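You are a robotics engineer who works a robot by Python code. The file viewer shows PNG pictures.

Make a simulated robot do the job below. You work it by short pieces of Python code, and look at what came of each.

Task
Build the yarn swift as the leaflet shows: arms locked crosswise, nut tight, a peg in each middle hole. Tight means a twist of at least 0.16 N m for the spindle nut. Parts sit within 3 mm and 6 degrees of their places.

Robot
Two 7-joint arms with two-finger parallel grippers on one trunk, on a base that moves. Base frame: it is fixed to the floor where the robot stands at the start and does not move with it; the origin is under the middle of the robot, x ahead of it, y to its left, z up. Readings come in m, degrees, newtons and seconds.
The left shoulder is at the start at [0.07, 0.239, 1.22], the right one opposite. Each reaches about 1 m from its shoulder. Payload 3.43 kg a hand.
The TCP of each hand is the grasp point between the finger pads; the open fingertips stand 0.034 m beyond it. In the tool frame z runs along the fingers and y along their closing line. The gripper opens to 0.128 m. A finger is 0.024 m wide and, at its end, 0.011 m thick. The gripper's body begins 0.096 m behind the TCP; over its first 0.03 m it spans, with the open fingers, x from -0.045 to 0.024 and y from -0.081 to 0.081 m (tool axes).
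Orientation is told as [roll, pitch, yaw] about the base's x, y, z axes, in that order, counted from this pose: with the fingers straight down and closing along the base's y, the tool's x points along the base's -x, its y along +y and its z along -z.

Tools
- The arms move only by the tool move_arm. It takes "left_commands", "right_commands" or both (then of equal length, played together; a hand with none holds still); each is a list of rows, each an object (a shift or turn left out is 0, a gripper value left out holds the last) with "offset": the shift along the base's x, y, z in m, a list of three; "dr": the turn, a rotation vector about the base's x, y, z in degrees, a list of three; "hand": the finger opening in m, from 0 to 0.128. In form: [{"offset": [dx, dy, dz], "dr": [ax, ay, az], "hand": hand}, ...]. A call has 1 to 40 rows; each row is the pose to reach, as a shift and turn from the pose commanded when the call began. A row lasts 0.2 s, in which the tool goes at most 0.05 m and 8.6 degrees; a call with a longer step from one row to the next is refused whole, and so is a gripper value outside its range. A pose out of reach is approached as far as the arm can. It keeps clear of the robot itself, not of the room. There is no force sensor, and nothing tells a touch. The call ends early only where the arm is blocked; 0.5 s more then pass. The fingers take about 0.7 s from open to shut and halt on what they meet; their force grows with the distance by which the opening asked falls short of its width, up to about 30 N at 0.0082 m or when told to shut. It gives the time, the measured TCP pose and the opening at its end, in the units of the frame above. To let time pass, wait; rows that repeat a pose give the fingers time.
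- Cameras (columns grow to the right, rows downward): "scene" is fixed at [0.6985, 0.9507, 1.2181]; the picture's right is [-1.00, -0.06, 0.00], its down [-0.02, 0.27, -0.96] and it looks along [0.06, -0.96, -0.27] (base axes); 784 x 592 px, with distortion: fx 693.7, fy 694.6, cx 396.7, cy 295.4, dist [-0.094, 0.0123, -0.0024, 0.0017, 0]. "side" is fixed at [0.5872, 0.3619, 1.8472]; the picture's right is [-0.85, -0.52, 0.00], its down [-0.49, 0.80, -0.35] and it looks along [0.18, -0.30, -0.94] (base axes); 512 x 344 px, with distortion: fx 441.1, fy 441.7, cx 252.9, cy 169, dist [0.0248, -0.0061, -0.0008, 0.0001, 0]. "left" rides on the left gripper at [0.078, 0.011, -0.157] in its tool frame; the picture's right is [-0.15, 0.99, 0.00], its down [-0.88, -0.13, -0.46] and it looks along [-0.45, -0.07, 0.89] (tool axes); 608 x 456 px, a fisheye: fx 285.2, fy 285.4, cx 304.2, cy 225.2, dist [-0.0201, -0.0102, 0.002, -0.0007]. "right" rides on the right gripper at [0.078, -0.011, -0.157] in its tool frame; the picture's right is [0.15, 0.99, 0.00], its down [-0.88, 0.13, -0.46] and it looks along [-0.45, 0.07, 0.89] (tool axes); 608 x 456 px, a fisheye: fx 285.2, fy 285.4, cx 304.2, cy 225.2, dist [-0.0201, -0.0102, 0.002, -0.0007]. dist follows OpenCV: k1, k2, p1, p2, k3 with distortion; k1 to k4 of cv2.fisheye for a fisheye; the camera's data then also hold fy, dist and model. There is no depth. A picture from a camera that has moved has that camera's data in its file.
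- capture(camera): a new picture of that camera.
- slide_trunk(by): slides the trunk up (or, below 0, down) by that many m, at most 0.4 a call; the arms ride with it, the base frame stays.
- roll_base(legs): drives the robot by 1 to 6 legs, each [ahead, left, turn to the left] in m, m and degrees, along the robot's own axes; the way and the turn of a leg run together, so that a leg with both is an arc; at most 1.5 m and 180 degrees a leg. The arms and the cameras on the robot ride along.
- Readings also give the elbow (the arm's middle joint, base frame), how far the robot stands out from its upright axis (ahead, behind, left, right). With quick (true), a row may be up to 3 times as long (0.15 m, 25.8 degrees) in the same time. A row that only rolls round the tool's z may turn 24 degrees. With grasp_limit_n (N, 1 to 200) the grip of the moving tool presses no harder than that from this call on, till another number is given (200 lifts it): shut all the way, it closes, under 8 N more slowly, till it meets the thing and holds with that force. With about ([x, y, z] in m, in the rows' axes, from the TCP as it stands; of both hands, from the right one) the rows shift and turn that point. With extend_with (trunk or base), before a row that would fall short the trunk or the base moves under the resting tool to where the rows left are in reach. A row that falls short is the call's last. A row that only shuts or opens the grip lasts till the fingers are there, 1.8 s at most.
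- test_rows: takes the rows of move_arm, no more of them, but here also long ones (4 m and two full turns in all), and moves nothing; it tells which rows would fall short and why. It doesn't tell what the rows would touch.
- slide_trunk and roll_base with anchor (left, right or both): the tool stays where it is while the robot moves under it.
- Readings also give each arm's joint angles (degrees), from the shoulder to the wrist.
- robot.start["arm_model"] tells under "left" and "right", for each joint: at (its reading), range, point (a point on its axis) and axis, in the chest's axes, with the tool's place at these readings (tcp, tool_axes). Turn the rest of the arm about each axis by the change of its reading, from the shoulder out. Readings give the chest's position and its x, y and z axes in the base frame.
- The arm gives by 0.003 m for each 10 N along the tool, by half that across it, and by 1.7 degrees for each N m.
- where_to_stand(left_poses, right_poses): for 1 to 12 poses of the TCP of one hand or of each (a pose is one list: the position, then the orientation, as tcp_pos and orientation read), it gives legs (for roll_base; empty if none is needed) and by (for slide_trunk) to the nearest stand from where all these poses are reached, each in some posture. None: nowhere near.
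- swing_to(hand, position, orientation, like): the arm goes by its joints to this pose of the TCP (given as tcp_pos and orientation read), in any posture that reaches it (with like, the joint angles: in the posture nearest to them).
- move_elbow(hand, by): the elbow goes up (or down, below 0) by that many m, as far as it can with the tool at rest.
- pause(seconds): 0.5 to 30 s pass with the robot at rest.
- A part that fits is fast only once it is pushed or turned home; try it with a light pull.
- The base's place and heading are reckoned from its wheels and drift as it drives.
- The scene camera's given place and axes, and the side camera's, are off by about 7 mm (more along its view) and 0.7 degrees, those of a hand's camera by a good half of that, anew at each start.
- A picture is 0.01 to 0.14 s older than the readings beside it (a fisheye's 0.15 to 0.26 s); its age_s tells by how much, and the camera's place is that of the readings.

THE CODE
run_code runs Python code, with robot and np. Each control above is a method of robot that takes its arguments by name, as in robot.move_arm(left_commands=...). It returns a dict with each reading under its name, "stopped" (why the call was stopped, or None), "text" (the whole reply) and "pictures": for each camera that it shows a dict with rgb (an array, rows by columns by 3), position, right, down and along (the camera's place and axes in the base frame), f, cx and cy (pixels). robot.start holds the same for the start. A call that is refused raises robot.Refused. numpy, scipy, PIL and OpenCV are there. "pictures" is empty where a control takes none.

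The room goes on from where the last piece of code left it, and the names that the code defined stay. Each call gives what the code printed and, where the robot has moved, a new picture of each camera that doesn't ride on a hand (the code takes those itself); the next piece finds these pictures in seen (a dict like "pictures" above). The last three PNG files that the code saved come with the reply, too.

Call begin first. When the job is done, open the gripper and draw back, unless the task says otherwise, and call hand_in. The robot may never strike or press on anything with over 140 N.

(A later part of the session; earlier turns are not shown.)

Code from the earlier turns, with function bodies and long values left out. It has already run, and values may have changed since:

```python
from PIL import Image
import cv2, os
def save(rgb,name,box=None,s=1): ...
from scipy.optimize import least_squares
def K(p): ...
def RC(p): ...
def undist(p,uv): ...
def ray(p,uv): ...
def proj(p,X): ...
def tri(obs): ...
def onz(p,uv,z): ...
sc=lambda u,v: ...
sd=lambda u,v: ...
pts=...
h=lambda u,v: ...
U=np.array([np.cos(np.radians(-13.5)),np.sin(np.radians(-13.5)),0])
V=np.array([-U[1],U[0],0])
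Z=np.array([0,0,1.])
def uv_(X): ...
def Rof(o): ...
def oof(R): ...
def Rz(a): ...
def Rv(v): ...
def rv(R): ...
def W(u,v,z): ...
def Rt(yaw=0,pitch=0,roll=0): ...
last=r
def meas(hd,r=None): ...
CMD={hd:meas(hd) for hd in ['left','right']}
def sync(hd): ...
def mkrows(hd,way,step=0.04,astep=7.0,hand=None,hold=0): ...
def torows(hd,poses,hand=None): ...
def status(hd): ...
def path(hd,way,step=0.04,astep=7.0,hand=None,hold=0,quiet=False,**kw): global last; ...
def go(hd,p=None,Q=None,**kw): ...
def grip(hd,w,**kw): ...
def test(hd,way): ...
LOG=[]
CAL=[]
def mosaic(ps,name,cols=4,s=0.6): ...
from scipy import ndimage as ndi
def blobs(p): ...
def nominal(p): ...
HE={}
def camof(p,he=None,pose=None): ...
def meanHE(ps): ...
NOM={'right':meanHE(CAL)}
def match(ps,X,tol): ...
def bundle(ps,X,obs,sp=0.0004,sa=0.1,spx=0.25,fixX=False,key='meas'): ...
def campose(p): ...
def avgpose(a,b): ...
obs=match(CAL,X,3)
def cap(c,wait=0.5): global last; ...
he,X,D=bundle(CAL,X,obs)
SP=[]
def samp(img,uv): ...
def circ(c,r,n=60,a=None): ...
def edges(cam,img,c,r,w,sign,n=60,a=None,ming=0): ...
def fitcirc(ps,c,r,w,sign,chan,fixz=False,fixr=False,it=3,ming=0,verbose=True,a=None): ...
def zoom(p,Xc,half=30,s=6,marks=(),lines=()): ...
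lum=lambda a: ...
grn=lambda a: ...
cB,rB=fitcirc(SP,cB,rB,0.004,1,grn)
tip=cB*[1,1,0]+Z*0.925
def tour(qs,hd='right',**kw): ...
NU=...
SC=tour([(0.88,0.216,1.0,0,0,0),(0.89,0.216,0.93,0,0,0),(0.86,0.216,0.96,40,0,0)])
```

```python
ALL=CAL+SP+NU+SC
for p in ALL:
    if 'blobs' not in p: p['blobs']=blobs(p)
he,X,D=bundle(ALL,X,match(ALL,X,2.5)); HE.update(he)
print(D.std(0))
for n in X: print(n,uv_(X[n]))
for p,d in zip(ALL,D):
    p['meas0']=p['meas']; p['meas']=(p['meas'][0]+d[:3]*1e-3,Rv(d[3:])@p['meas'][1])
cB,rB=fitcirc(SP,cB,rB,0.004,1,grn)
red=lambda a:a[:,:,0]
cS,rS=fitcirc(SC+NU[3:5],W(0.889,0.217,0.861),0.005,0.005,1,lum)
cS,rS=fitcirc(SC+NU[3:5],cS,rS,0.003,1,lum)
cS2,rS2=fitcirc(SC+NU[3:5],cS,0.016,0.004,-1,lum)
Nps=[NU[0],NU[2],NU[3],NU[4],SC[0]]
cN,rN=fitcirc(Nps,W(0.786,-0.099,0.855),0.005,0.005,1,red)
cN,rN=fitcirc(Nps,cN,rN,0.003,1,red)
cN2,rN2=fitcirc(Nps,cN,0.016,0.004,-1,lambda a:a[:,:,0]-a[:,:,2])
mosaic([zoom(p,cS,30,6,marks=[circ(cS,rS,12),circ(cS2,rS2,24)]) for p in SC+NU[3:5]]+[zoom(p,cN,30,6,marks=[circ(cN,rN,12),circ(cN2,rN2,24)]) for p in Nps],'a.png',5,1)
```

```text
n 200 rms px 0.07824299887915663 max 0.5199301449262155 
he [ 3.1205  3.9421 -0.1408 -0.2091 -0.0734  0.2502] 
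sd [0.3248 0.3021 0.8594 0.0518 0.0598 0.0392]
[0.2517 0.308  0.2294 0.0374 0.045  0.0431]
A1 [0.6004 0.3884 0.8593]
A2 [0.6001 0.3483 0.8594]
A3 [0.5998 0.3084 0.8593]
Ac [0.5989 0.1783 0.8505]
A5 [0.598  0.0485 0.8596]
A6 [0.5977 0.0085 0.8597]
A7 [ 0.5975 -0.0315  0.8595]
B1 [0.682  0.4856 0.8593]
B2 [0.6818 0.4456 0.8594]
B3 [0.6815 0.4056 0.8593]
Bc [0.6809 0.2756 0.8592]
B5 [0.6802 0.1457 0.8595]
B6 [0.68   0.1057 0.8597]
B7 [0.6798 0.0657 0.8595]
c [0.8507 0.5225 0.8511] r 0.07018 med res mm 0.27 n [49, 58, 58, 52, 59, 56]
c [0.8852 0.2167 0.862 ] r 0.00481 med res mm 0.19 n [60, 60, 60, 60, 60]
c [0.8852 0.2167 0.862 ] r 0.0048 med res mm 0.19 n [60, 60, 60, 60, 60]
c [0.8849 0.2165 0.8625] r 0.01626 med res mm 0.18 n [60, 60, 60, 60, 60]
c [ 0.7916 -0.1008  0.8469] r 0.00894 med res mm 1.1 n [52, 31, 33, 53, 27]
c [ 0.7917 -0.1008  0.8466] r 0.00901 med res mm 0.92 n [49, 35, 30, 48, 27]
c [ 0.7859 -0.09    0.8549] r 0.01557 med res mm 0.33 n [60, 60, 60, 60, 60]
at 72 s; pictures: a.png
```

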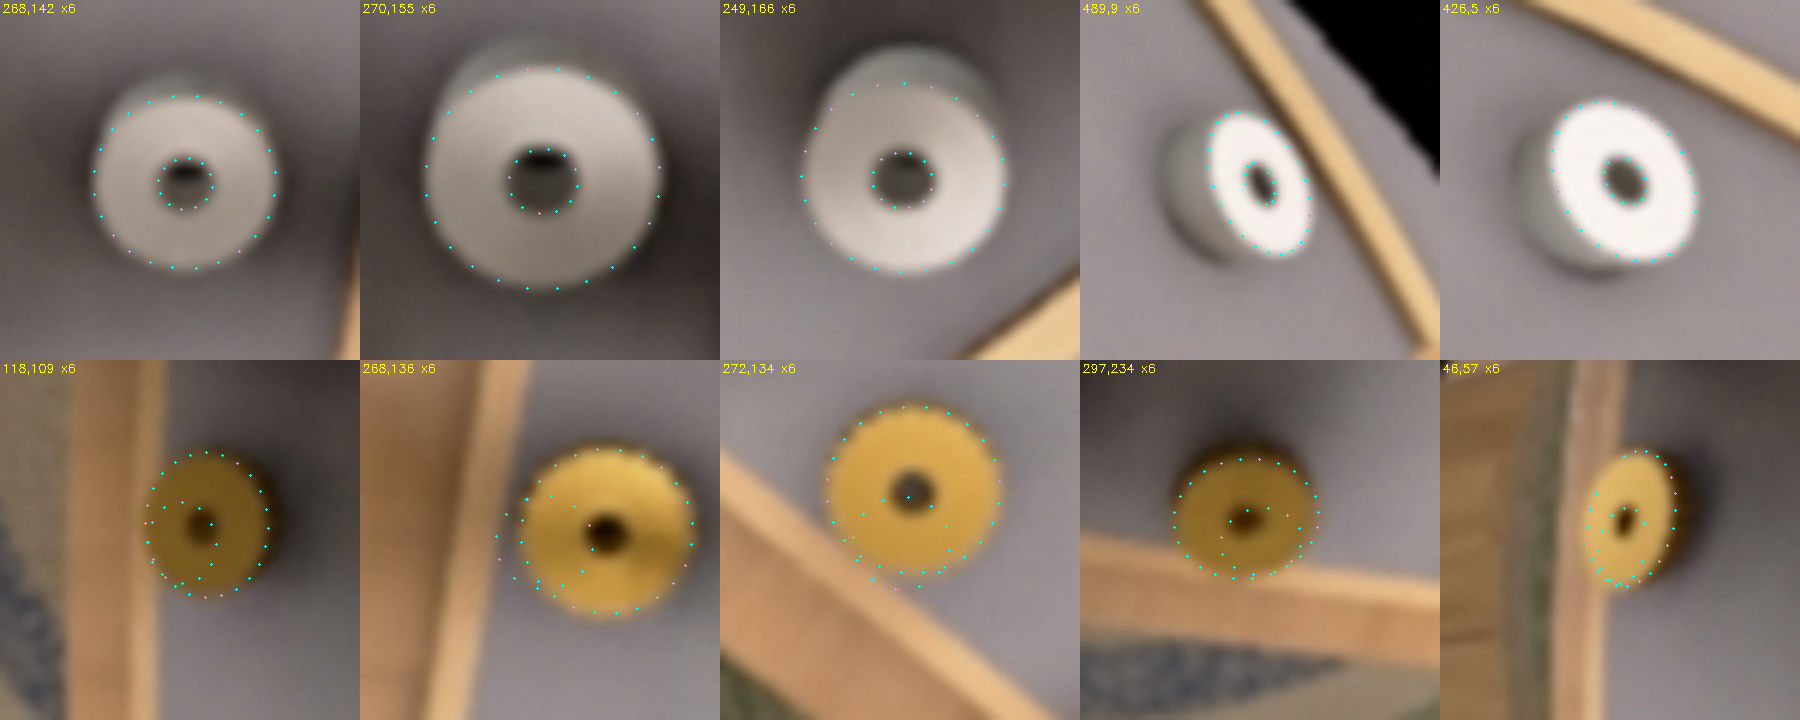

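```python
cN,rN=fitcirc(Nps,cN2,0.004,0.003,1,red)
cN2,rN2=fitcirc(Nps,cN,0.016,0.004,-1,lambda a:a[:,:,0]-a[:,:,2],fixz=True)
print(fitcirc(CAL[1:5],X['Bc'],0.005,0.003,1,red)[1],fitcirc(CAL[2:5],X['B3'],0.005,0.003,1,red)[1],fitcirc(CAL[1:3],X['Ac'],0.005,0.003,1,red)[1])
S0=robot.start['pictures']['scene']; D0=robot.start['pictures']['side']
def refine_dark(p,uv,rx,ry):
    g=p['rgb'][:,:,0].astype(float); u,v=uv
    for i in range(3):
        yy,xx=np.mgrid[int(v)-ry-1:int(v)+ry+3,int(u)-rx-1:int(u)+rx+3]
        m=((xx-u)/rx)**2+((yy-v)/ry)**2<=1; s=g[yy,xx]; hi=np.percentile(s[m],85); lo=s[m].min()
        w=np.clip((hi-s)/(hi-lo)-0.2,0,0.6)*m; u,v=(w*xx).sum()/w.sum(),(w*yy).sum()/w.sum()
    return np.array([u,v])
def regcam(p,obs):
    def mk(x):
        q=dict(p); q['position']=p['position']+x[:3]*1e-3; q['right'],q['down'],q['along']=(Rv(x[3:])@RC(p)).T; return q
    s=least_squares(lambda x:np.r_[np.concatenate([(proj(mk(x),a)-b)/0.2 for a,b in obs]),x/[8,8,8,.7,.7,.7]],np.zeros(6),loss='soft_l1')
    print(s.x,(s.fun[:-6]*.2).round(1)); return mk(s.x)
Xs=dict(X); Xs['spacer']=cS
SCN=regcam(S0,[(Xs[n],refine_dark(S0,sc(*pts[n][0]),7 if n[1] in '123c' else 5,4 if n[1] in '123c' else 3)) for n in pts if n in Xs])
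SID=regcam(D0,[(Xs[n],refine_dark(D0,sd(*pts[n][1]),4,4)) for n in pts if n in Xs])
def fixed(c):
    p=cap(c,0); q=dict(SCN if c=='scene' else SID); q['rgb']=p['rgb']; return q
def zs(c,uv,p=None):
    o,d=ray(p or SCN,uv); t=((c-o)[:2]@d[:2])/(d[:2]@d[:2]); x=o+t*d; return x
ticks=lambda c,z0,z1,r=0:np.array([c*[1,1,0]+Z*z+RC(SCN)[:,0]*r for z in np.arange(z0,z1+1e-6,0.01)])
mosaic([zoom(SCN,cB+Z*0.04,45,10,marks=[ticks(cB,0.84,0.93),circ(cB,rB)]),zoom(SCN,cS,45,10,marks=[ticks(cS,0.84,0.87),circ(cS,0.016,20)])],'a.png',2,1)
mosaic([zoom(SCN,X['B1'],45,10,marks=[X['B1']]),zoom(SCN,W(0.735,0.1,0.89),45,10)],'b.png',2,1)
```

```text
c [ 0.7861 -0.0901  0.856 ] r 0.00373 med res mm 0.16 n [60, 60, 60, 60, 60]
c [ 0.7857 -0.0899  0.856 ] r 0.01554 med res mm 0.37 n [60, 60, 60, 60, 60]
c [0.6807 0.2756 0.8601] r 0.00499 med res mm 0.12 n [60, 60, 60, 60]
c [0.6817 0.4058 0.8589] r 0.00474 med res mm 0.07 n [60, 60, 60]
c [0.5988 0.1783 0.8503] r 0.00502 med res mm 0.07 n [60, 60]
0.004989800574473875 0.0047436130985942975 0.005023720823559289
[-1.6045 -4.6631 -6.7145 -0.5679 -0.1855 -0.6902] [-0.1 -0.   0.1  0.1  0.   0.   0.   0.2  0.   0.2  0.   0.   0.  -0.1 -0.  -0.1  0.1 -0.1 -0.   0.   0.   0.   0.  -0.  -0.2 -0.   0.  -0.1]
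[-0.7405 -0.1256  0.5964  0.0001 -0.1846 -0.1373] [-0.1  0.  -0.   0.   0.   0.  -0.1  0.  -0.   0.1  0.2  0.1 -0.1  0.   0.  -0.  -0.   0.   0.1 -0.1 -0.1  0.  -0.  -0.1 -0.  -0.1  0.1 -0.1]
at 72 s; pictures: a.png, b.png
```

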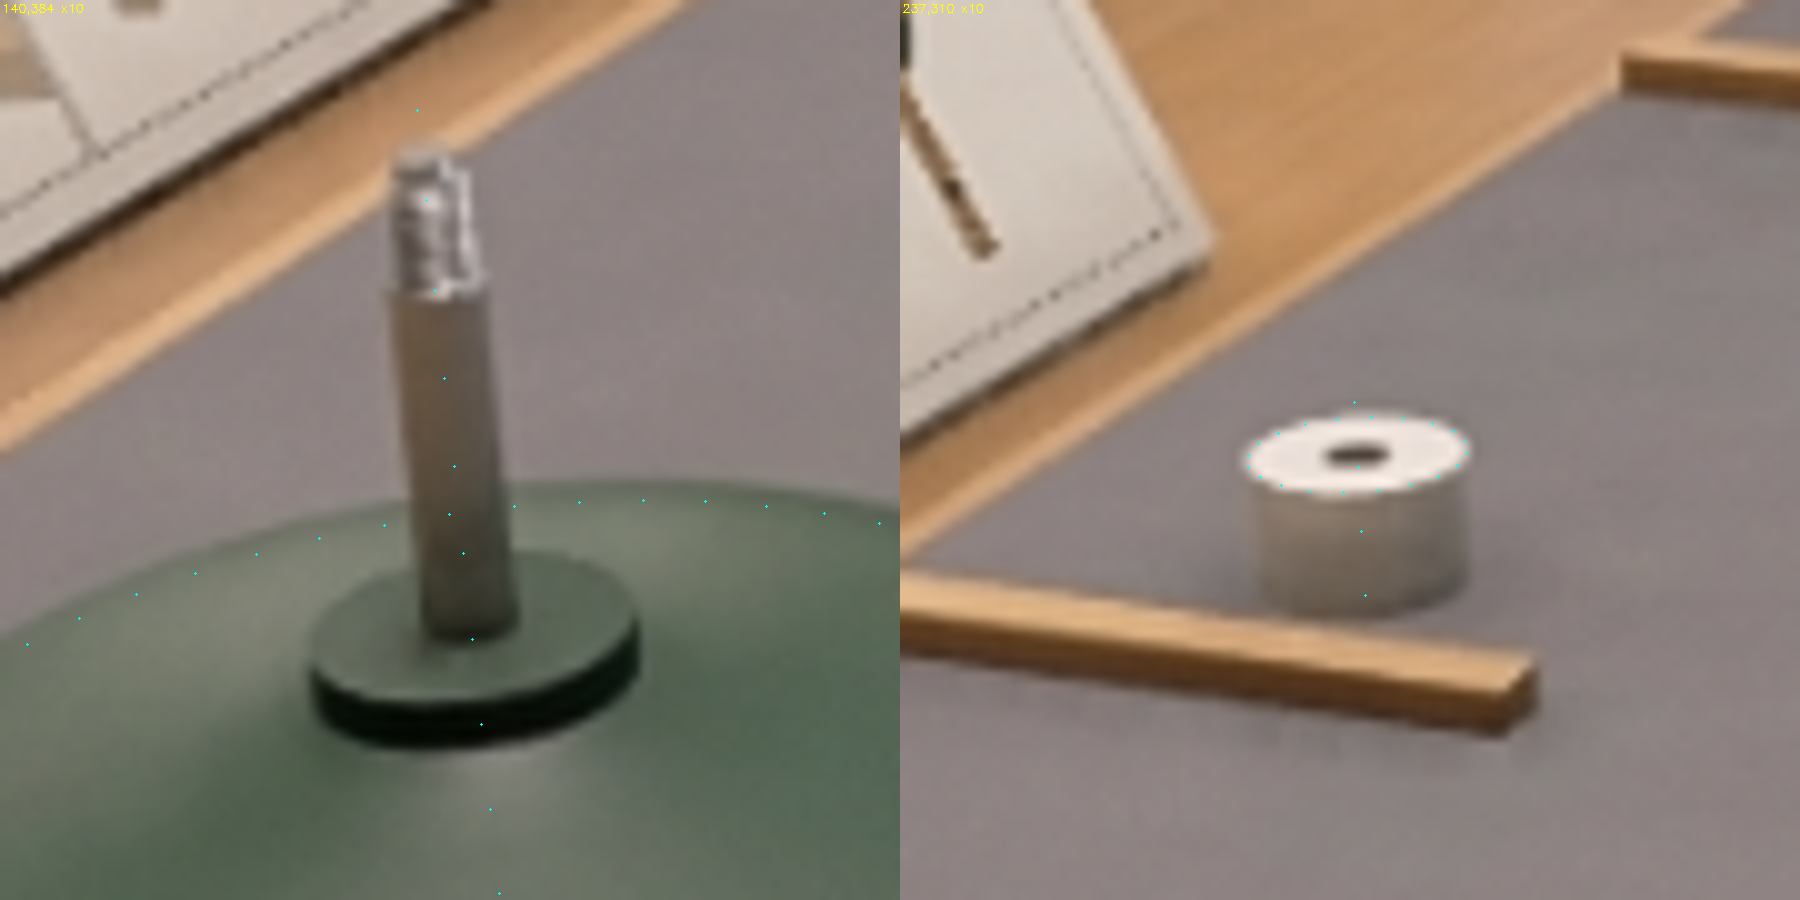

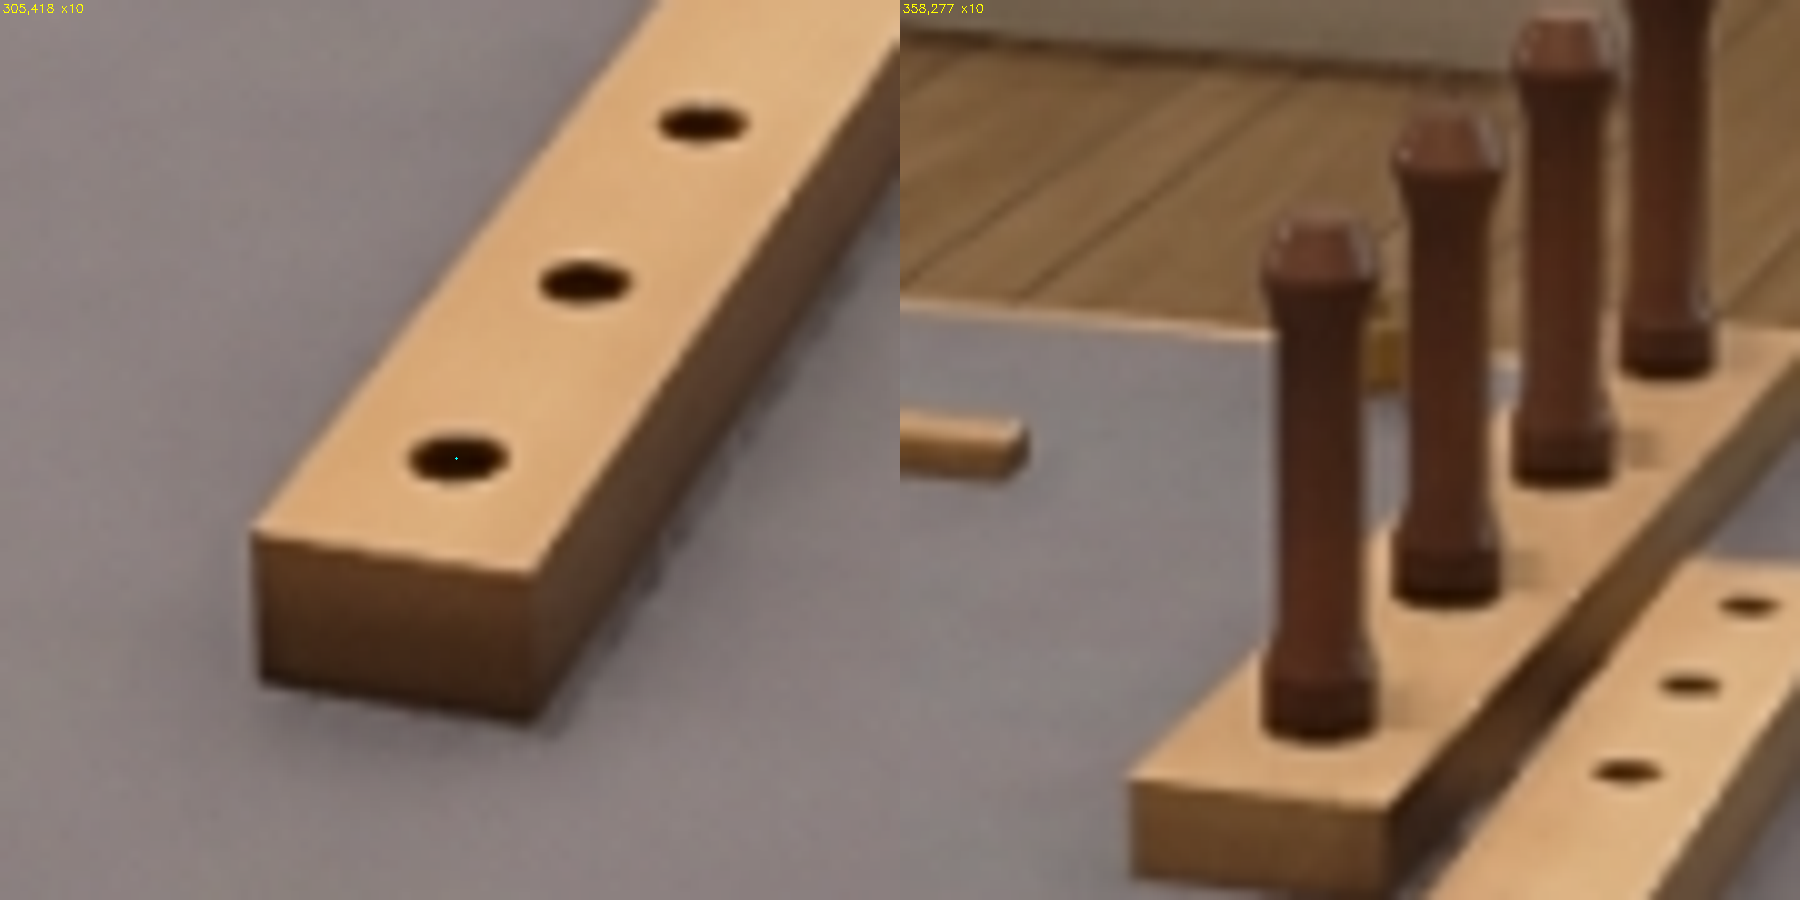

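```python
ZT=0.8415
OFF={'right':W(-0.0018,-0.0008,0),'left':W(-0.002,-0.001,0)}   # measured minus commanded
def at(hd,p,Q=None,**kw): return go(hd,np.array(p)-OFF[hd],Q,**kw)
def by(hd,d,Q=None,**kw): return go(hd,CMD[hd][0]+np.array(d),Q,**kw)
def intool(p,Xw): t,Q=p['meas']; return Q.T@(Xw-t)
xy=lambda c,z:np.array([c[0],c[1],z])
at('right',xy(cS,0.96),Rt(-90),hand=0.06)
at('right',xy(cS,0.91))
p=cap('right'); c,_=fitcirc([p],cS,rS,0.003,1,lum,fixz=True); print('spacer - tcp',uv_(c-p['meas'][0]))
save(p['rgb'],'a.png',s=1.5)
```

```text
right uvz [0.8859 0.2168 0.959 ] ori [ -0.1  -0.2 -90.1] err mm [-1.1 -0.7 -1. ] deg [-0.2  0.1 -0.1] open 0.0601 J [93.8, 30.9, -97.8, 84.9, -86.5, 84.5, -36.3]
right uvz [0.8858 0.2168 0.9106] ori [  0.1  -0.4 -89.9] err mm [-1.2 -0.7  0.6] deg [-0.4 -0.1  0.1] open 0.0601 J [89.8, 30.5, -99.0, 84.2, -89.6, 80.9, -36.3]
c [0.8861 0.2166 0.862 ] r 0.00508 med res mm 0.06 n [60]
spacer - tcp [-0.0002 -0.0005 -0.0477]
at 78 s; pictures: scene, side, a.png
```

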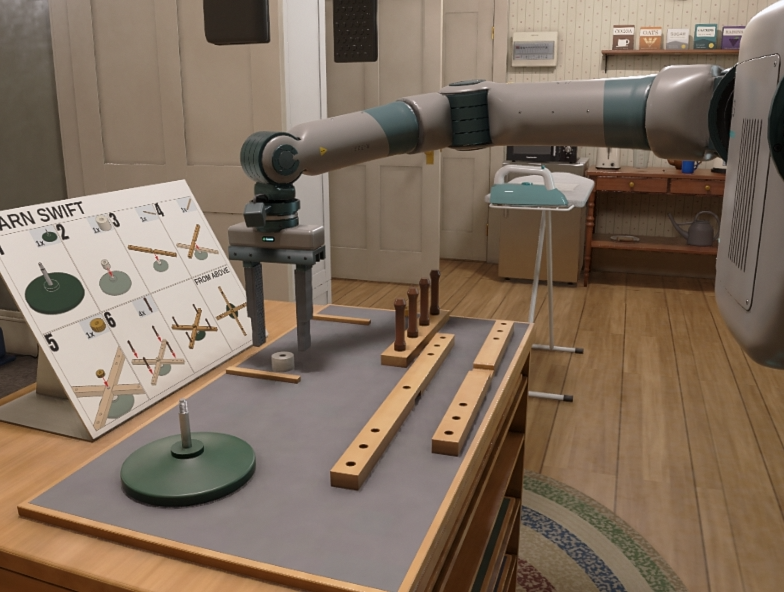

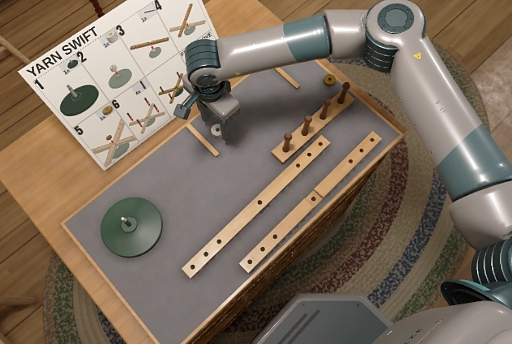

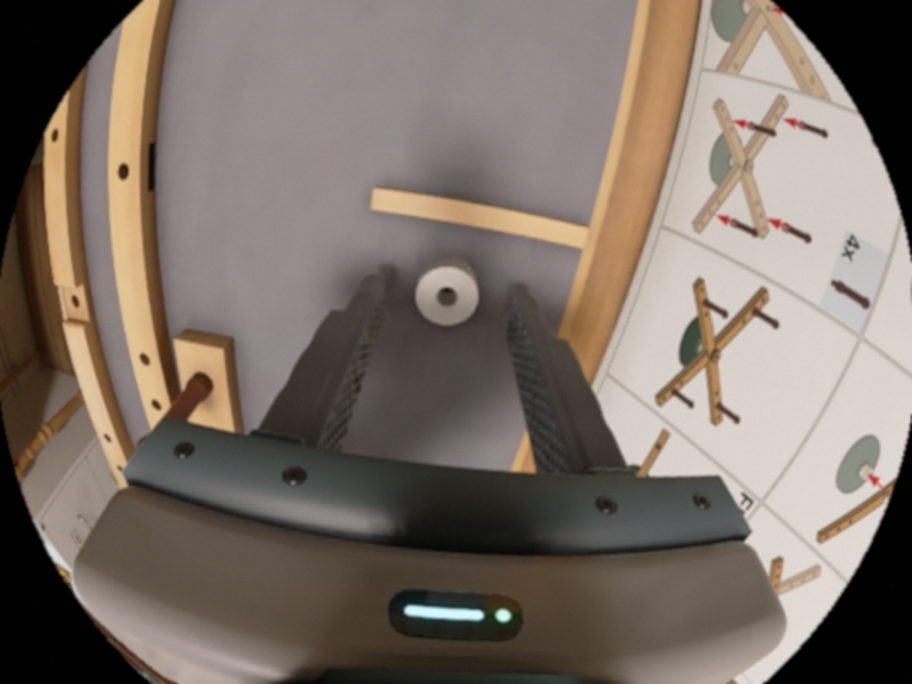

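```python
by('right',W(0,-0.0003,-0.030),step=0.015)
p=cap('right'); c,_=fitcirc([p],cS,rS,0.003,1,lum,fixz=True); print('tool',intool(p,c))
s1=fixed('scene')
grip('right',0.0,grasp_limit_n=15)
p2=cap('right'); c,_=fitcirc([p2],cS,rS,0.003,1,lum,fixz=True); hS=intool(p2,c); print('tool',hS)
by('right',[0,0,0.08],step=0.02)
p3=cap('right'); c,_=fitcirc([p3],p3['meas'][0]+p3['meas'][1]@hS,rS,0.003,1,lum,fixz=True); print('tool',intool(p3,c))
mosaic([zoom(s1,cS,45,6),zoom(p,cS,45,6),zoom(p2,cS,45,6),zoom(p3,c,45,6)],'a.png',2,1)
```

```text
right uvz [0.8863 0.2171 0.8798] ori [  0.   -0.4 -89.9] err mm [-0.7 -0.1 -0.2] deg [-0.4 -0.   0.1] open 0.0601 J [87.4, 30.2, -99.7, 83.4, -91.4, 78.8, -36.6]
c [0.8855 0.2167 0.862 ] r 0.00511 med res mm 0.05 n [60]
tool [0.001  0.0005 0.0173]
right uvz [0.8856 0.217  0.88  ] ori [  0.1  -0.4 -89.9] err mm [-1.4 -0.2  0. ] deg [-0.4 -0.1  0.1] open 0.03 J [87.4, 30.1, -99.7, 83.3, -91.5, 78.9, -36.5]
c [0.8867 0.2167 0.862 ] r 0.00512 med res mm 0.06 n [60]
tool [0.0003 0.0005 0.0181]
right uvz [0.8848 0.2159 0.9606] ori [ -0.1   0.  -89.9] err mm [-2.2 -1.3  0.6] deg [-0.   0.1  0.1] open 0.0302 J [93.2, 31.2, -96.6, 84.9, -86.9, 85.1, -36.6]
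c [0.8854 0.2164 0.9425] r 0.00509 med res mm 0.05 n [60]
tool [0.0003 0.0005 0.0181]
at 83 s; pictures: scene, side, a.png
```

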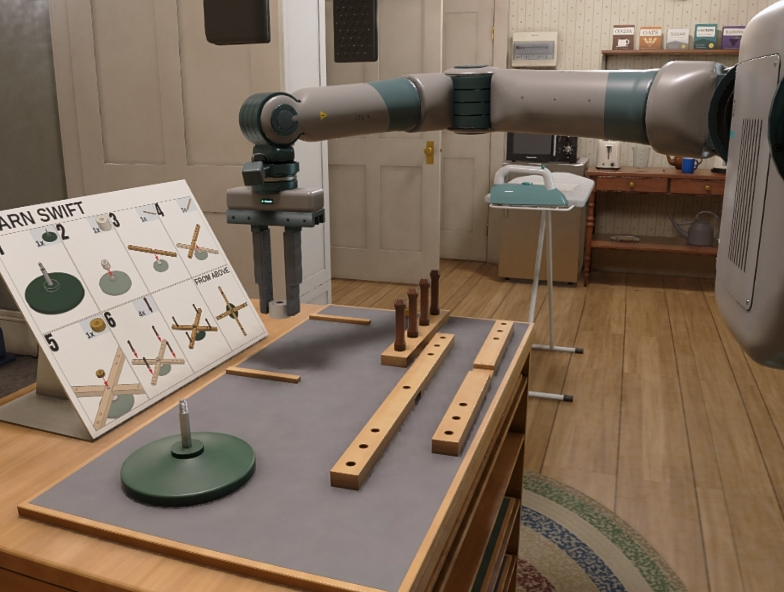

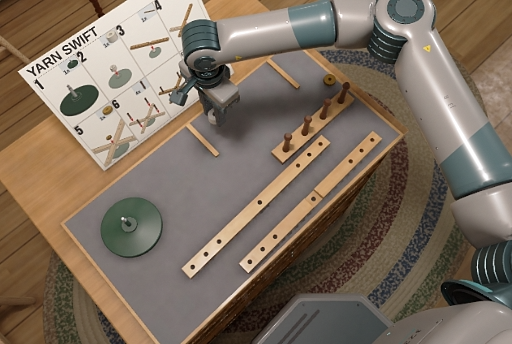

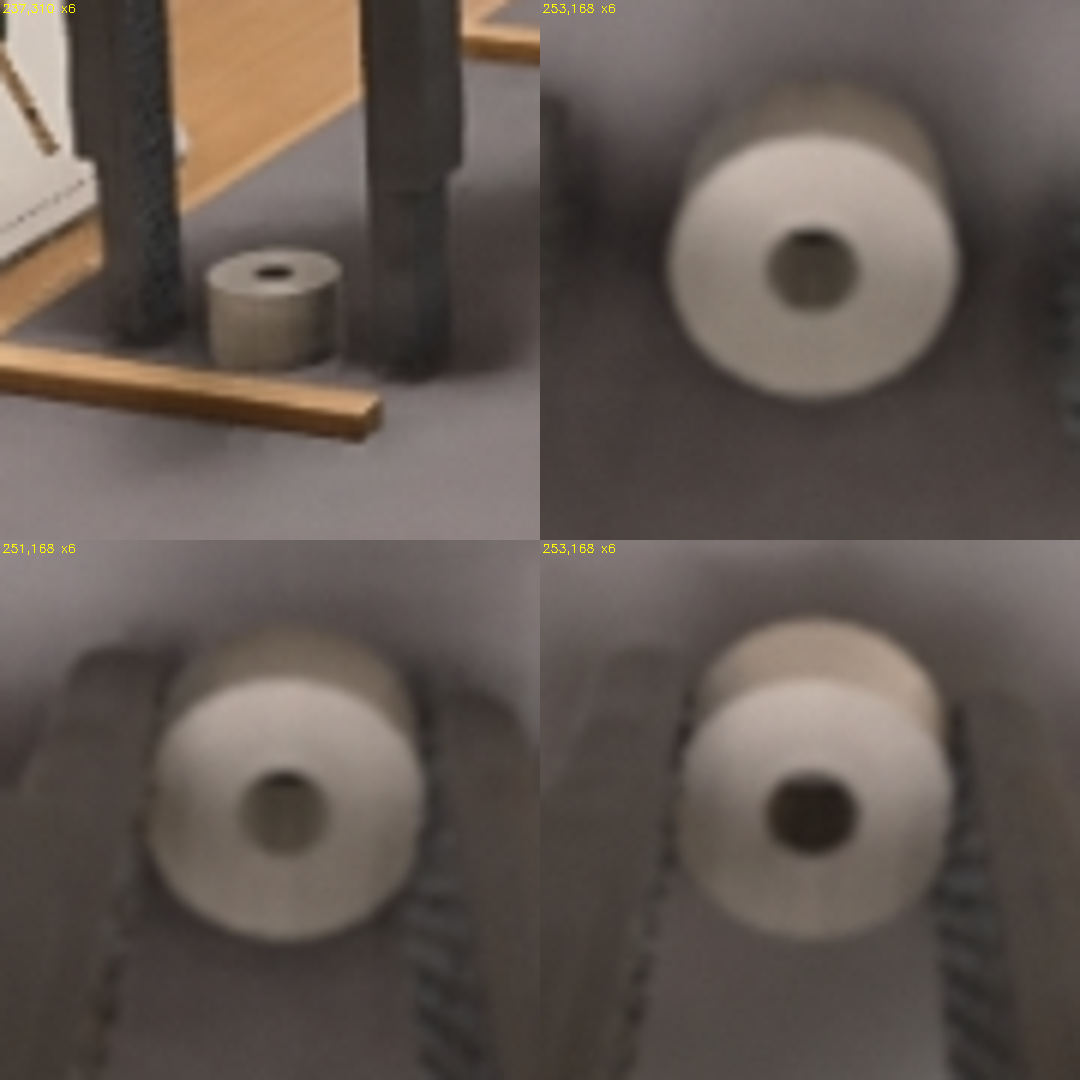

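```python
by('right',[0,0,0.03])
at('right',xy(cB,0.99),Rt(-90),step=0.03)
at('right',xy(cB,0.969),step=0.01)
def baseoff(p,htool,a=None,show=True):
    c,_=fitcirc([p],cB,rB,0.004,1,grn,fixz=True,fixr=True,ming=12,a=a)
    t,Q=p['meas']; hw=t+Q@htool
    d=uv_(c-hw); print('spindle - part (mm)',(d[:2]*1e3).round(2),'part z',hw[2].round(4),'tilt',uv_(Q[:,2])[:2]*57.3)
    return c,c-hw
p=cap('right'); c,d=baseoff(p,hS+[0,0,0.02])
s1=fixed('scene')
mosaic([zoom(s1,xy(cB,0.925),40,10,marks=[ticks(cB,0.87,0.96)]),zoom(p,c,100,4,marks=[circ(c,rB)])],'a.png',2,1)
```

```text
right uvz [0.8844 0.2145 0.9904] ori [  0.    0.1 -89.9] err mm [-2.6 -2.7  0.4] deg [0.1 0.  0.1] open 0.0302 J [97.0, 31.3, -97.5, 85.1, -83.8, 86.4, -36.8]
right uvz [0.8496 0.5221 0.9901] ori [  0.3   0.  -90. ] err mm [-2.9 -1.3  0.1] deg [ 0.  -0.3  0. ] open 0.0302 J [95.9, -3.4, -95.8, 66.6, -82.6, 86.5, -20.6]
right uvz [0.8505 0.5218 0.9692] ori [  0.2   0.  -90. ] err mm [-2.  -1.6  0.2] deg [-0.  -0.2  0. ] open 0.0302 J [94.4, -3.4, -96.6, 66.7, -83.6, 85.2, -20.4]
c [0.8508 0.5222 0.8511] r 0.07018 med res mm 0.19 n [47]
spindle - part (mm) [ 0.43 -0.47] part z 0.9312 tilt [0.2182 0.02  ]
at 89 s; pictures: scene, side, a.png
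```

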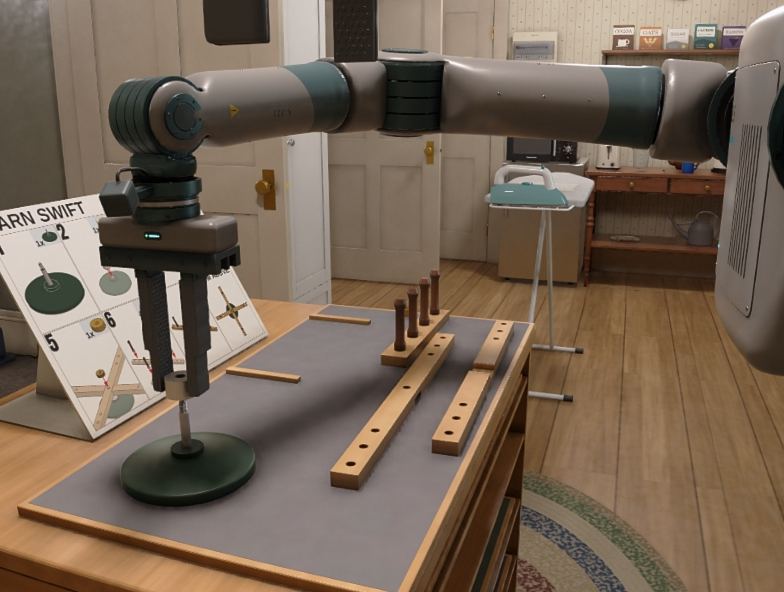

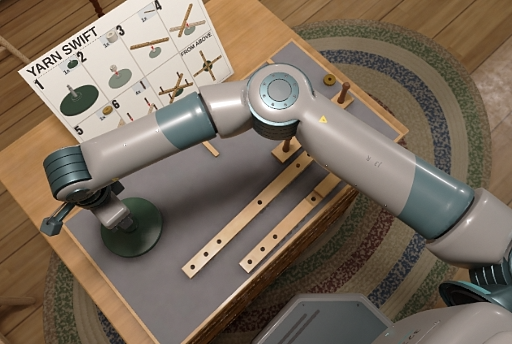

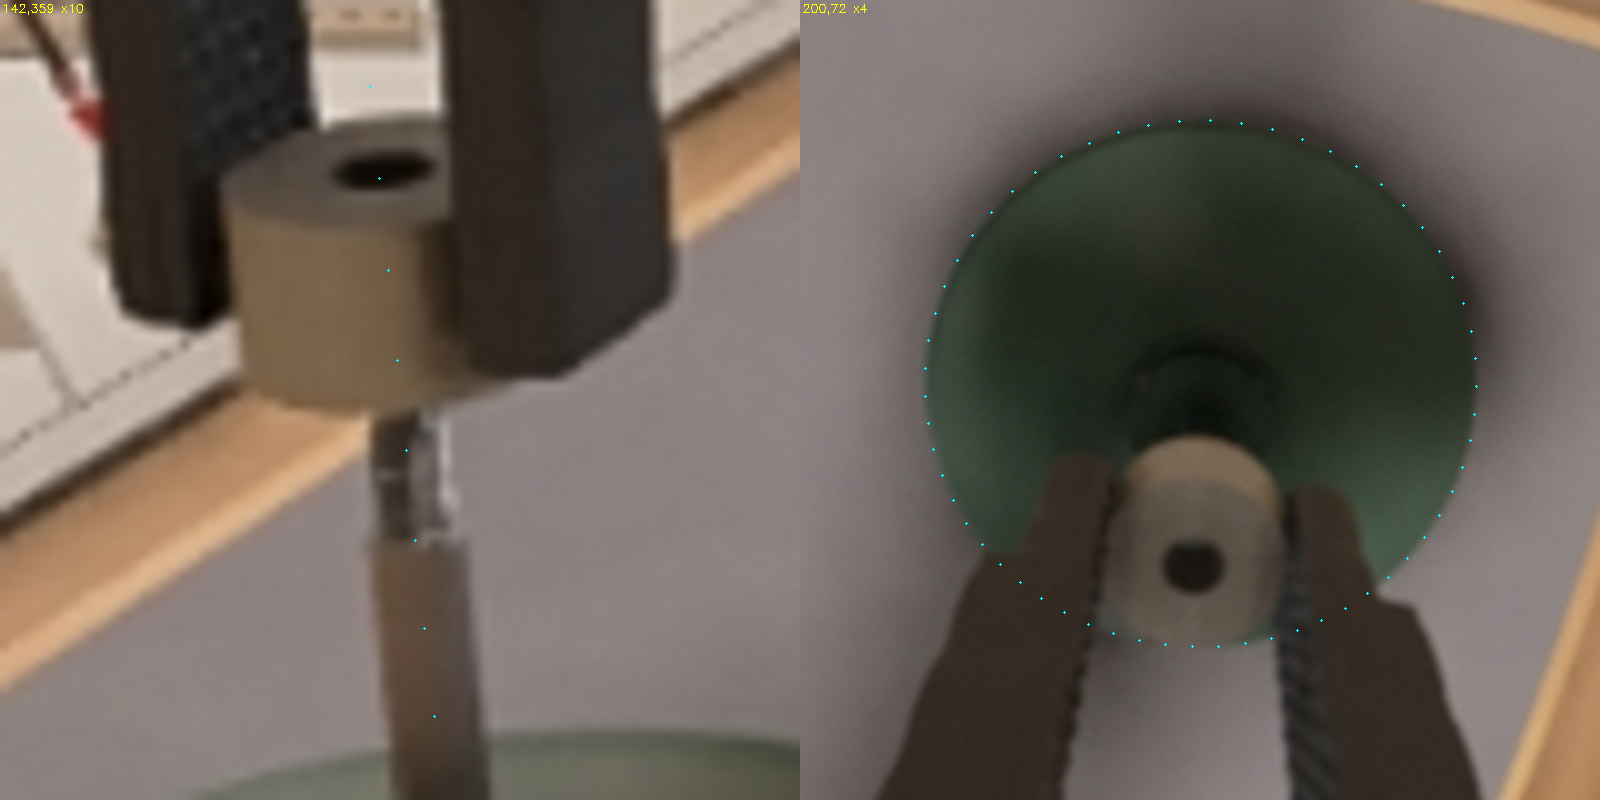

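```python
def held(p,htool,r,chan=lum,w=0.003):
    c,_=fitcirc([p],p['meas'][0]+p['meas'][1]@htool,r,w,1,chan,fixz=True,verbose=False); return intool(p,c)
by('right',xy(d,0))
ims=[]
for dz in [-0.004,-0.006,-0.008,-0.006]:
    by('right',[0,0,dz],step=0.004)
    p=cap('right'); c,d=baseoff(p,hS+[0,0,0.02]); hh=held(p,hS,rS); print('held',hh-hS)
    ims.append(zoom(fixed('scene'),xy(cB,0.92),35,7))
    if np.linalg.norm(hh-hS)>0.0004: break
    if np.linalg.norm(d[:2])>0.0003: by('right',xy(d,0)*0.8,quiet=True)
mosaic(ims,'a.png',4,1)
```

```text
right uvz [0.8511 0.5216 0.9692] ori [  0.2   0.  -90. ] err mm [-1.8 -1.3  0.2] deg [-0.  -0.2  0. ] open 0.0302 J [94.4, -3.4, -96.6, 66.6, -83.6, 85.2, -20.5]
right uvz [0.8518 0.5226 0.9644] ori [  0.2   0.  -90. ] err mm [-1.1 -0.3 -0.6] deg [-0.  -0.2  0. ] open 0.0302 J [94.1, -3.4, -96.8, 66.5, -83.9, 84.9, -20.6]
c [0.8516 0.5217 0.8511] r 0.07018 med res mm 0.27 n [47]
spindle - part (mm) [-0.36 -0.32] part z 0.9266 tilt [0.2919 0.0468]
held [ 0. -0. -0.]
right uvz [0.8505 0.5218 0.9588] ori [  0.3   0.  -90. ] err mm [-2.1 -0.9 -0.2] deg [ 0.  -0.3  0. ] open 0.0302 J [93.5, -3.3, -97.1, 66.8, -84.3, 84.4, -20.4]
c [0.8513 0.5228 0.8511] r 0.07018 med res mm 0.14 n [48]
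spindle - part (mm) [0.06 0.48] part z 0.9204 tilt [0.2584 0.0094]
held [ 0.0001 -0.     -0.    ]
right uvz [0.8491 0.5229 0.9498] ori [  0.2   0.  -90. ] err mm [-3.6 -0.1 -1.2] deg [-0.  -0.2  0. ] open 0.0302 J [92.9, -3.5, -97.4, 66.6, -84.7, 83.9, -20.4]
c [0.8502 0.5226 0.8511] r 0.07018 med res mm 0.16 n [48]
spindle - part (mm) [ 0.09 -0.33] part z 0.9116 tilt [0.2512 0.0432]
held [ 0. -0. -0.]
right uvz [0.8513 0.521  0.9445] ori [  0.2   0.  -90. ] err mm [-1.4 -1.7 -0.5] deg [-0.  -0.2  0. ] open 0.0302 J [92.5, -3.5, -97.7, 66.4, -84.9, 83.6, -20.6]
c [0.851  0.5211 0.8511] r 0.07018 med res mm 0.18 n [47]
spindle - part (mm) [-0.63 -0.09] part z 0.9064 tilt [ 0.1965 -0.0614]
held [ 0.0001 -0.0001 -0.    ]
at 95 s; pictures: scene, side, a.png
```

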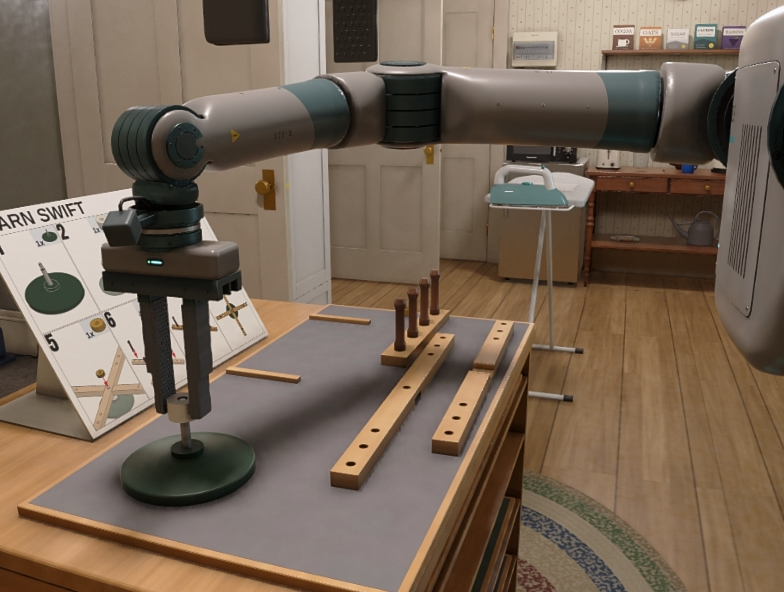

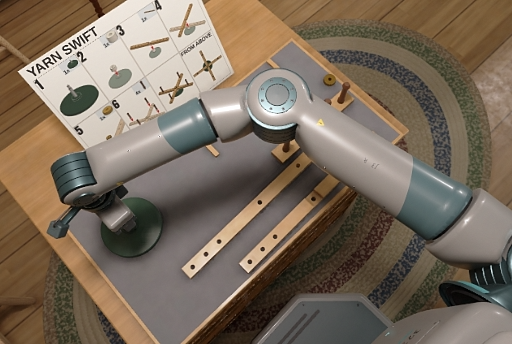

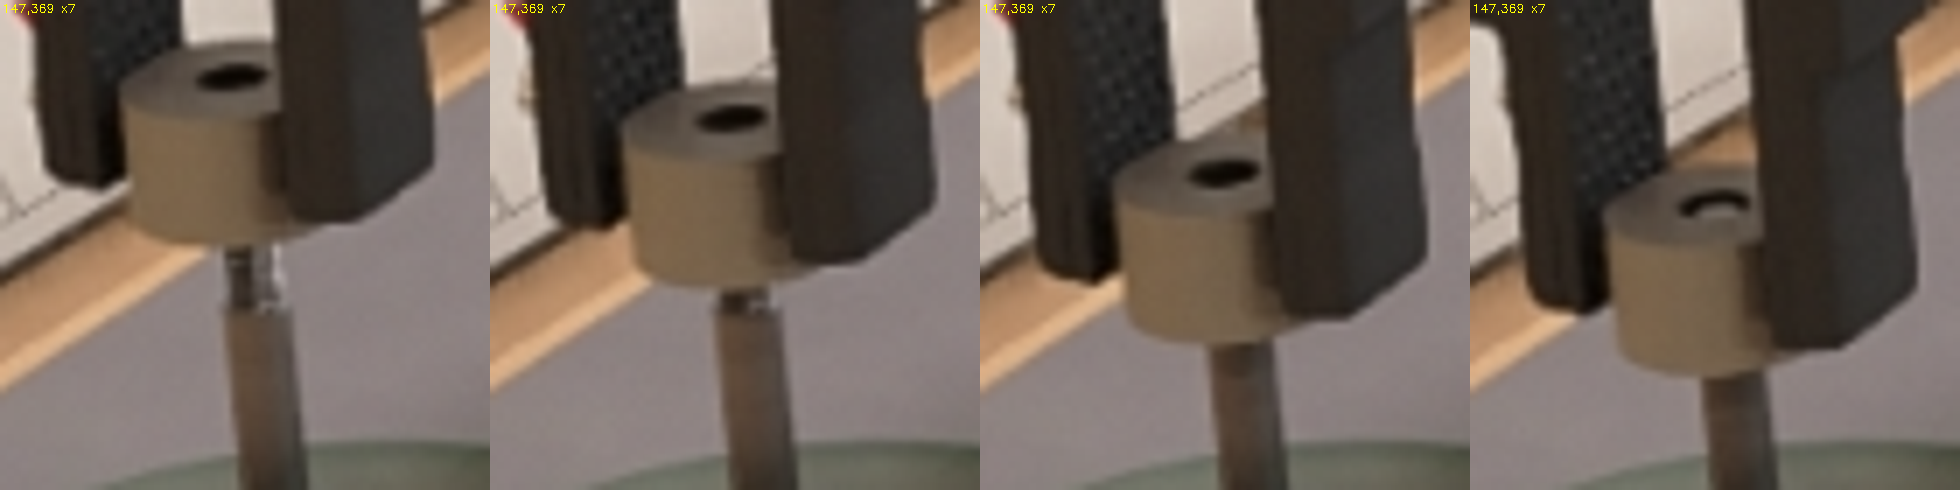

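```python
by('right',W(0.0002,0,-0.017),step=0.004)
p=cap('right'); c,d=baseoff(p,hS+[0,0,0.02])
by('right',W(0,0,-0.0175),step=0.004)
p=cap('right'); c,d=baseoff(p,hS+[0,0,0.02])
ims=[zoom(fixed('scene'),xy(cB,0.895),40,10)]
grip('right',0.06)
by('right',[0,0,0.07],step=0.02)
p=cap('right'); cB2,_=fitcirc([p],cB,rB,0.004,1,grn,fixz=True,fixr=True,ming=12)
ims.append(zoom(fixed('scene'),xy(cB,0.895),40,10,marks=[circ(xy(cB,0.8915),0.016,20)]))
mosaic(ims,'a.png',2,1)
```

```text
right uvz [0.8498 0.5213 0.9264] ori [  0.2   0.  -90. ] err mm [-2.6 -1.4 -1.6] deg [-0.  -0.2  0. ] open 0.0302 J [91.2, -3.6, -98.4, 66.2, -85.9, 82.5, -20.6]
c [0.8502 0.5216 0.8511] r 0.07018 med res mm 0.13 n [48]
spindle - part (mm) [-0.48  0.15] part z 0.8886 tilt [0.1912 0.0239]
right uvz [0.8497 0.5217 0.9104] ori [  0.2   0.  -90. ] err mm [-2.7 -1.  -0.1] deg [-0.  -0.2  0. ] open 0.0302 J [89.9, -3.7, -99.1, 65.9, -86.8, 81.4, -20.6]
c [0.8507 0.5219 0.8511] r 0.07018 med res mm 0.14 n [47]
spindle - part (mm) [0.14 0.11] part z 0.8715 tilt [0.1925 0.0194]
right uvz [0.8496 0.5217 0.9101] ori [  0.2  -0.1 -90. ] err mm [-2.9 -0.9 -0.4] deg [-0.1 -0.2  0. ] open 0.0598 J [89.8, -3.8, -99.1, 65.8, -86.7, 81.5, -20.6]
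right uvz [0.8504 0.5216 0.9798] ori [  0.2   0.  -90. ] err mm [-2.  -1.  -0.7] deg [-0.  -0.2  0. ] open 0.0598 J [95.0, -3.3, -95.9, 66.6, -83.3, 86.1, -20.6]
c [0.8504 0.5217 0.8511] r 0.07018 med res mm 0.12 n [47]
at 102 s; pictures: scene, side, a.png
```

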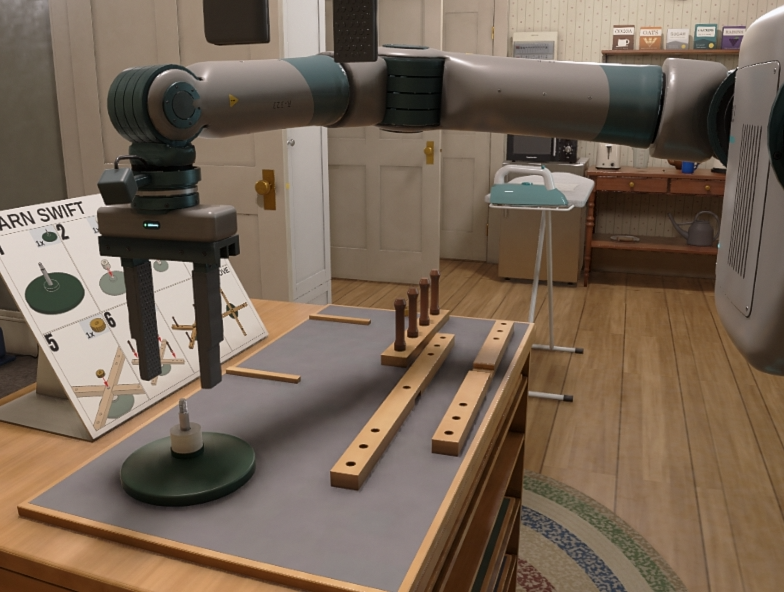

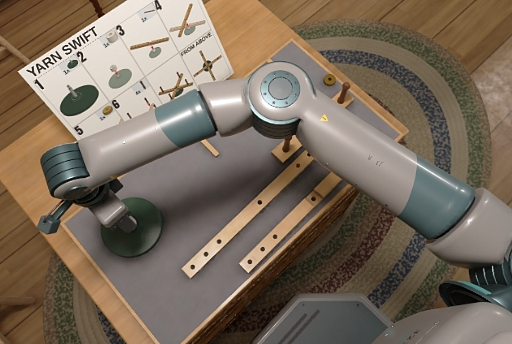

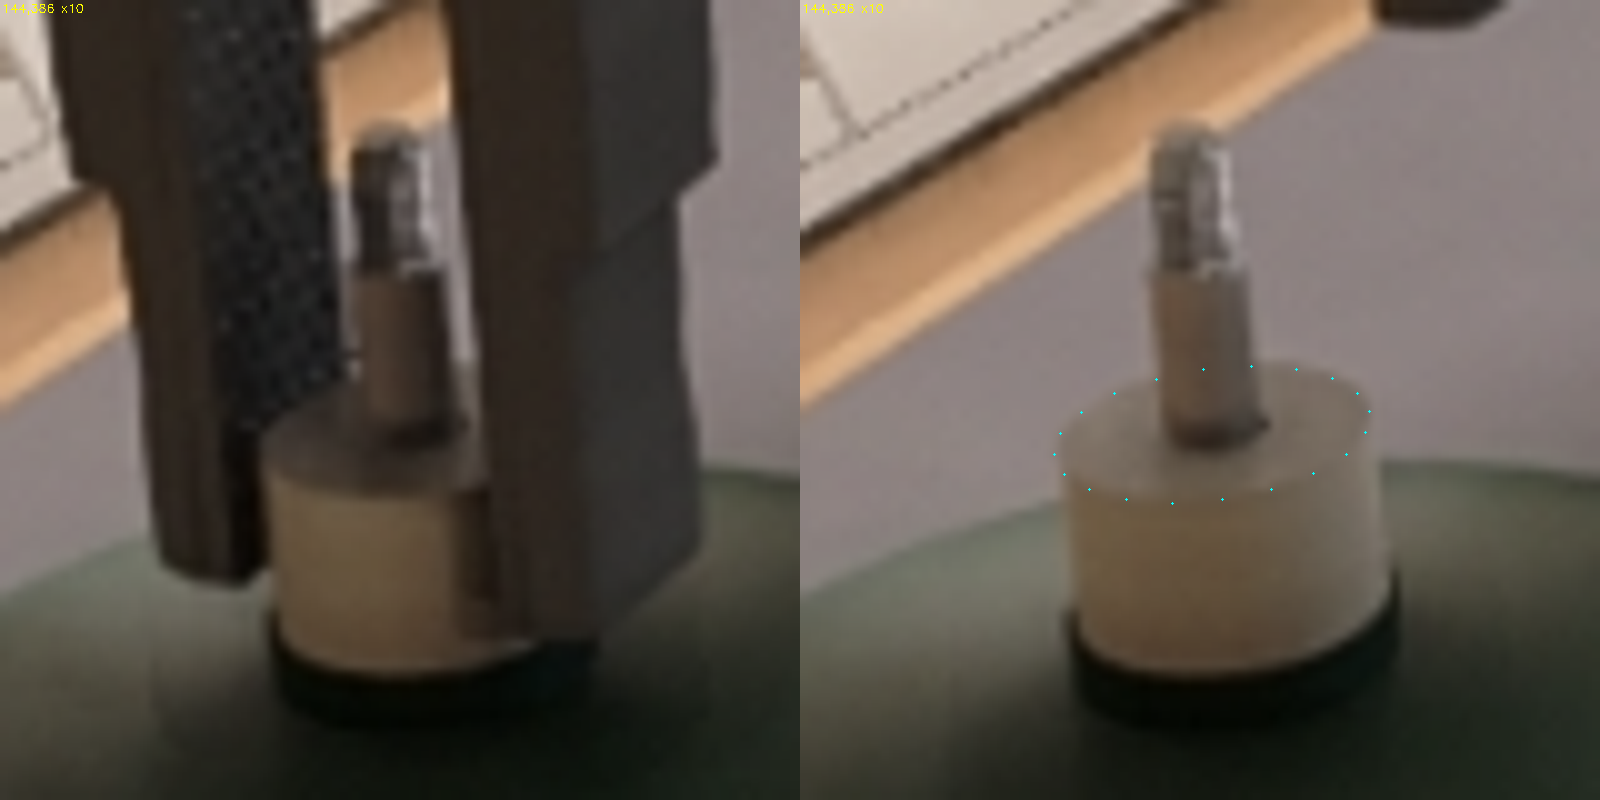

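```python
go('right',W(0.72,0.35,1.0),Rt(-90))
at('right',xy(X['Ac'],0.96),Rt(-90.4),hand=0.044)
at('right',xy(X['Ac'],0.905),step=0.02)
p=cap('right'); c,r_=fitcirc([p],X['Ac'],0.005,0.003,1,red,fixz=True); print('hole - tcp',uv_(c-p['meas'][0]))
def rect(p,c,hu,hv,z,res=0.0002,grid=0.01):
    cm=camof(p) if 'meas' in p else p
    us=np.arange(hu,-hu,-res); vs=np.arange(hv,-hv,-res)
    G=xy(c,z)+us[:,None,None]*U+vs[None,:,None]*V
    q=proj(cm,G.reshape(-1,3)).reshape(len(us),len(vs),2).astype(np.float32)
    im=cv2.remap(p['rgb'],q[...,0],q[...,1],cv2.INTER_CUBIC)
    if grid:
        for a in np.arange(-int(hu/grid),int(hu/grid)+1)*grid:
            for b in np.arange(-int(hv/grid),int(hv/grid)+1)*grid:
                cv2.circle(im,(int(round((hv-b)/res)),int(round((hu-a)/res))),3 if a==0 and b==0 else 1,(0,255,255),-1)
    return im
Image.fromarray(rect(p,c,0.06,0.1,0.8505)).save('a.png')
Image.fromarray(rect(p,c,0.06,0.1,0.8595)).save('b.png')
```

```text
right uvz [0.7178 0.3489 1.001 ] ori [  0.2  -0.1 -90. ] err mm [-2.2 -1.1  1. ] deg [-0.1 -0.2  0. ] open 0.0598 J [98.8, 24.2, -95.8, 113.4, -83.9, 84.8, -1.5]
right uvz [0.5983 0.1777 0.9611] ori [  0.1  -0.2 -90.2] err mm [-2.5 -1.5  1.1] deg [-0.2 -0.1  0.2] open 0.0439 J [95.6, 51.6, -99.5, 142.0, -92.3, 84.3, 0.6]
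right uvz [0.599  0.1776 0.9042] ori [  0.1  -0.3 -90.5] err mm [-1.8 -1.5 -0.8] deg [-0.3 -0.1 -0.1] open 0.0439 J [91.0, 50.9, -104.1, 141.0, -100.3, 81.4, 1.2]
c [0.5993 0.1775 0.8505] r 0.00523 med res mm 0.05 n [60]
hole - tcp [ 0.0004  0.0004 -0.0547]
at 108 s; pictures: scene, side, a.png, b.png
```

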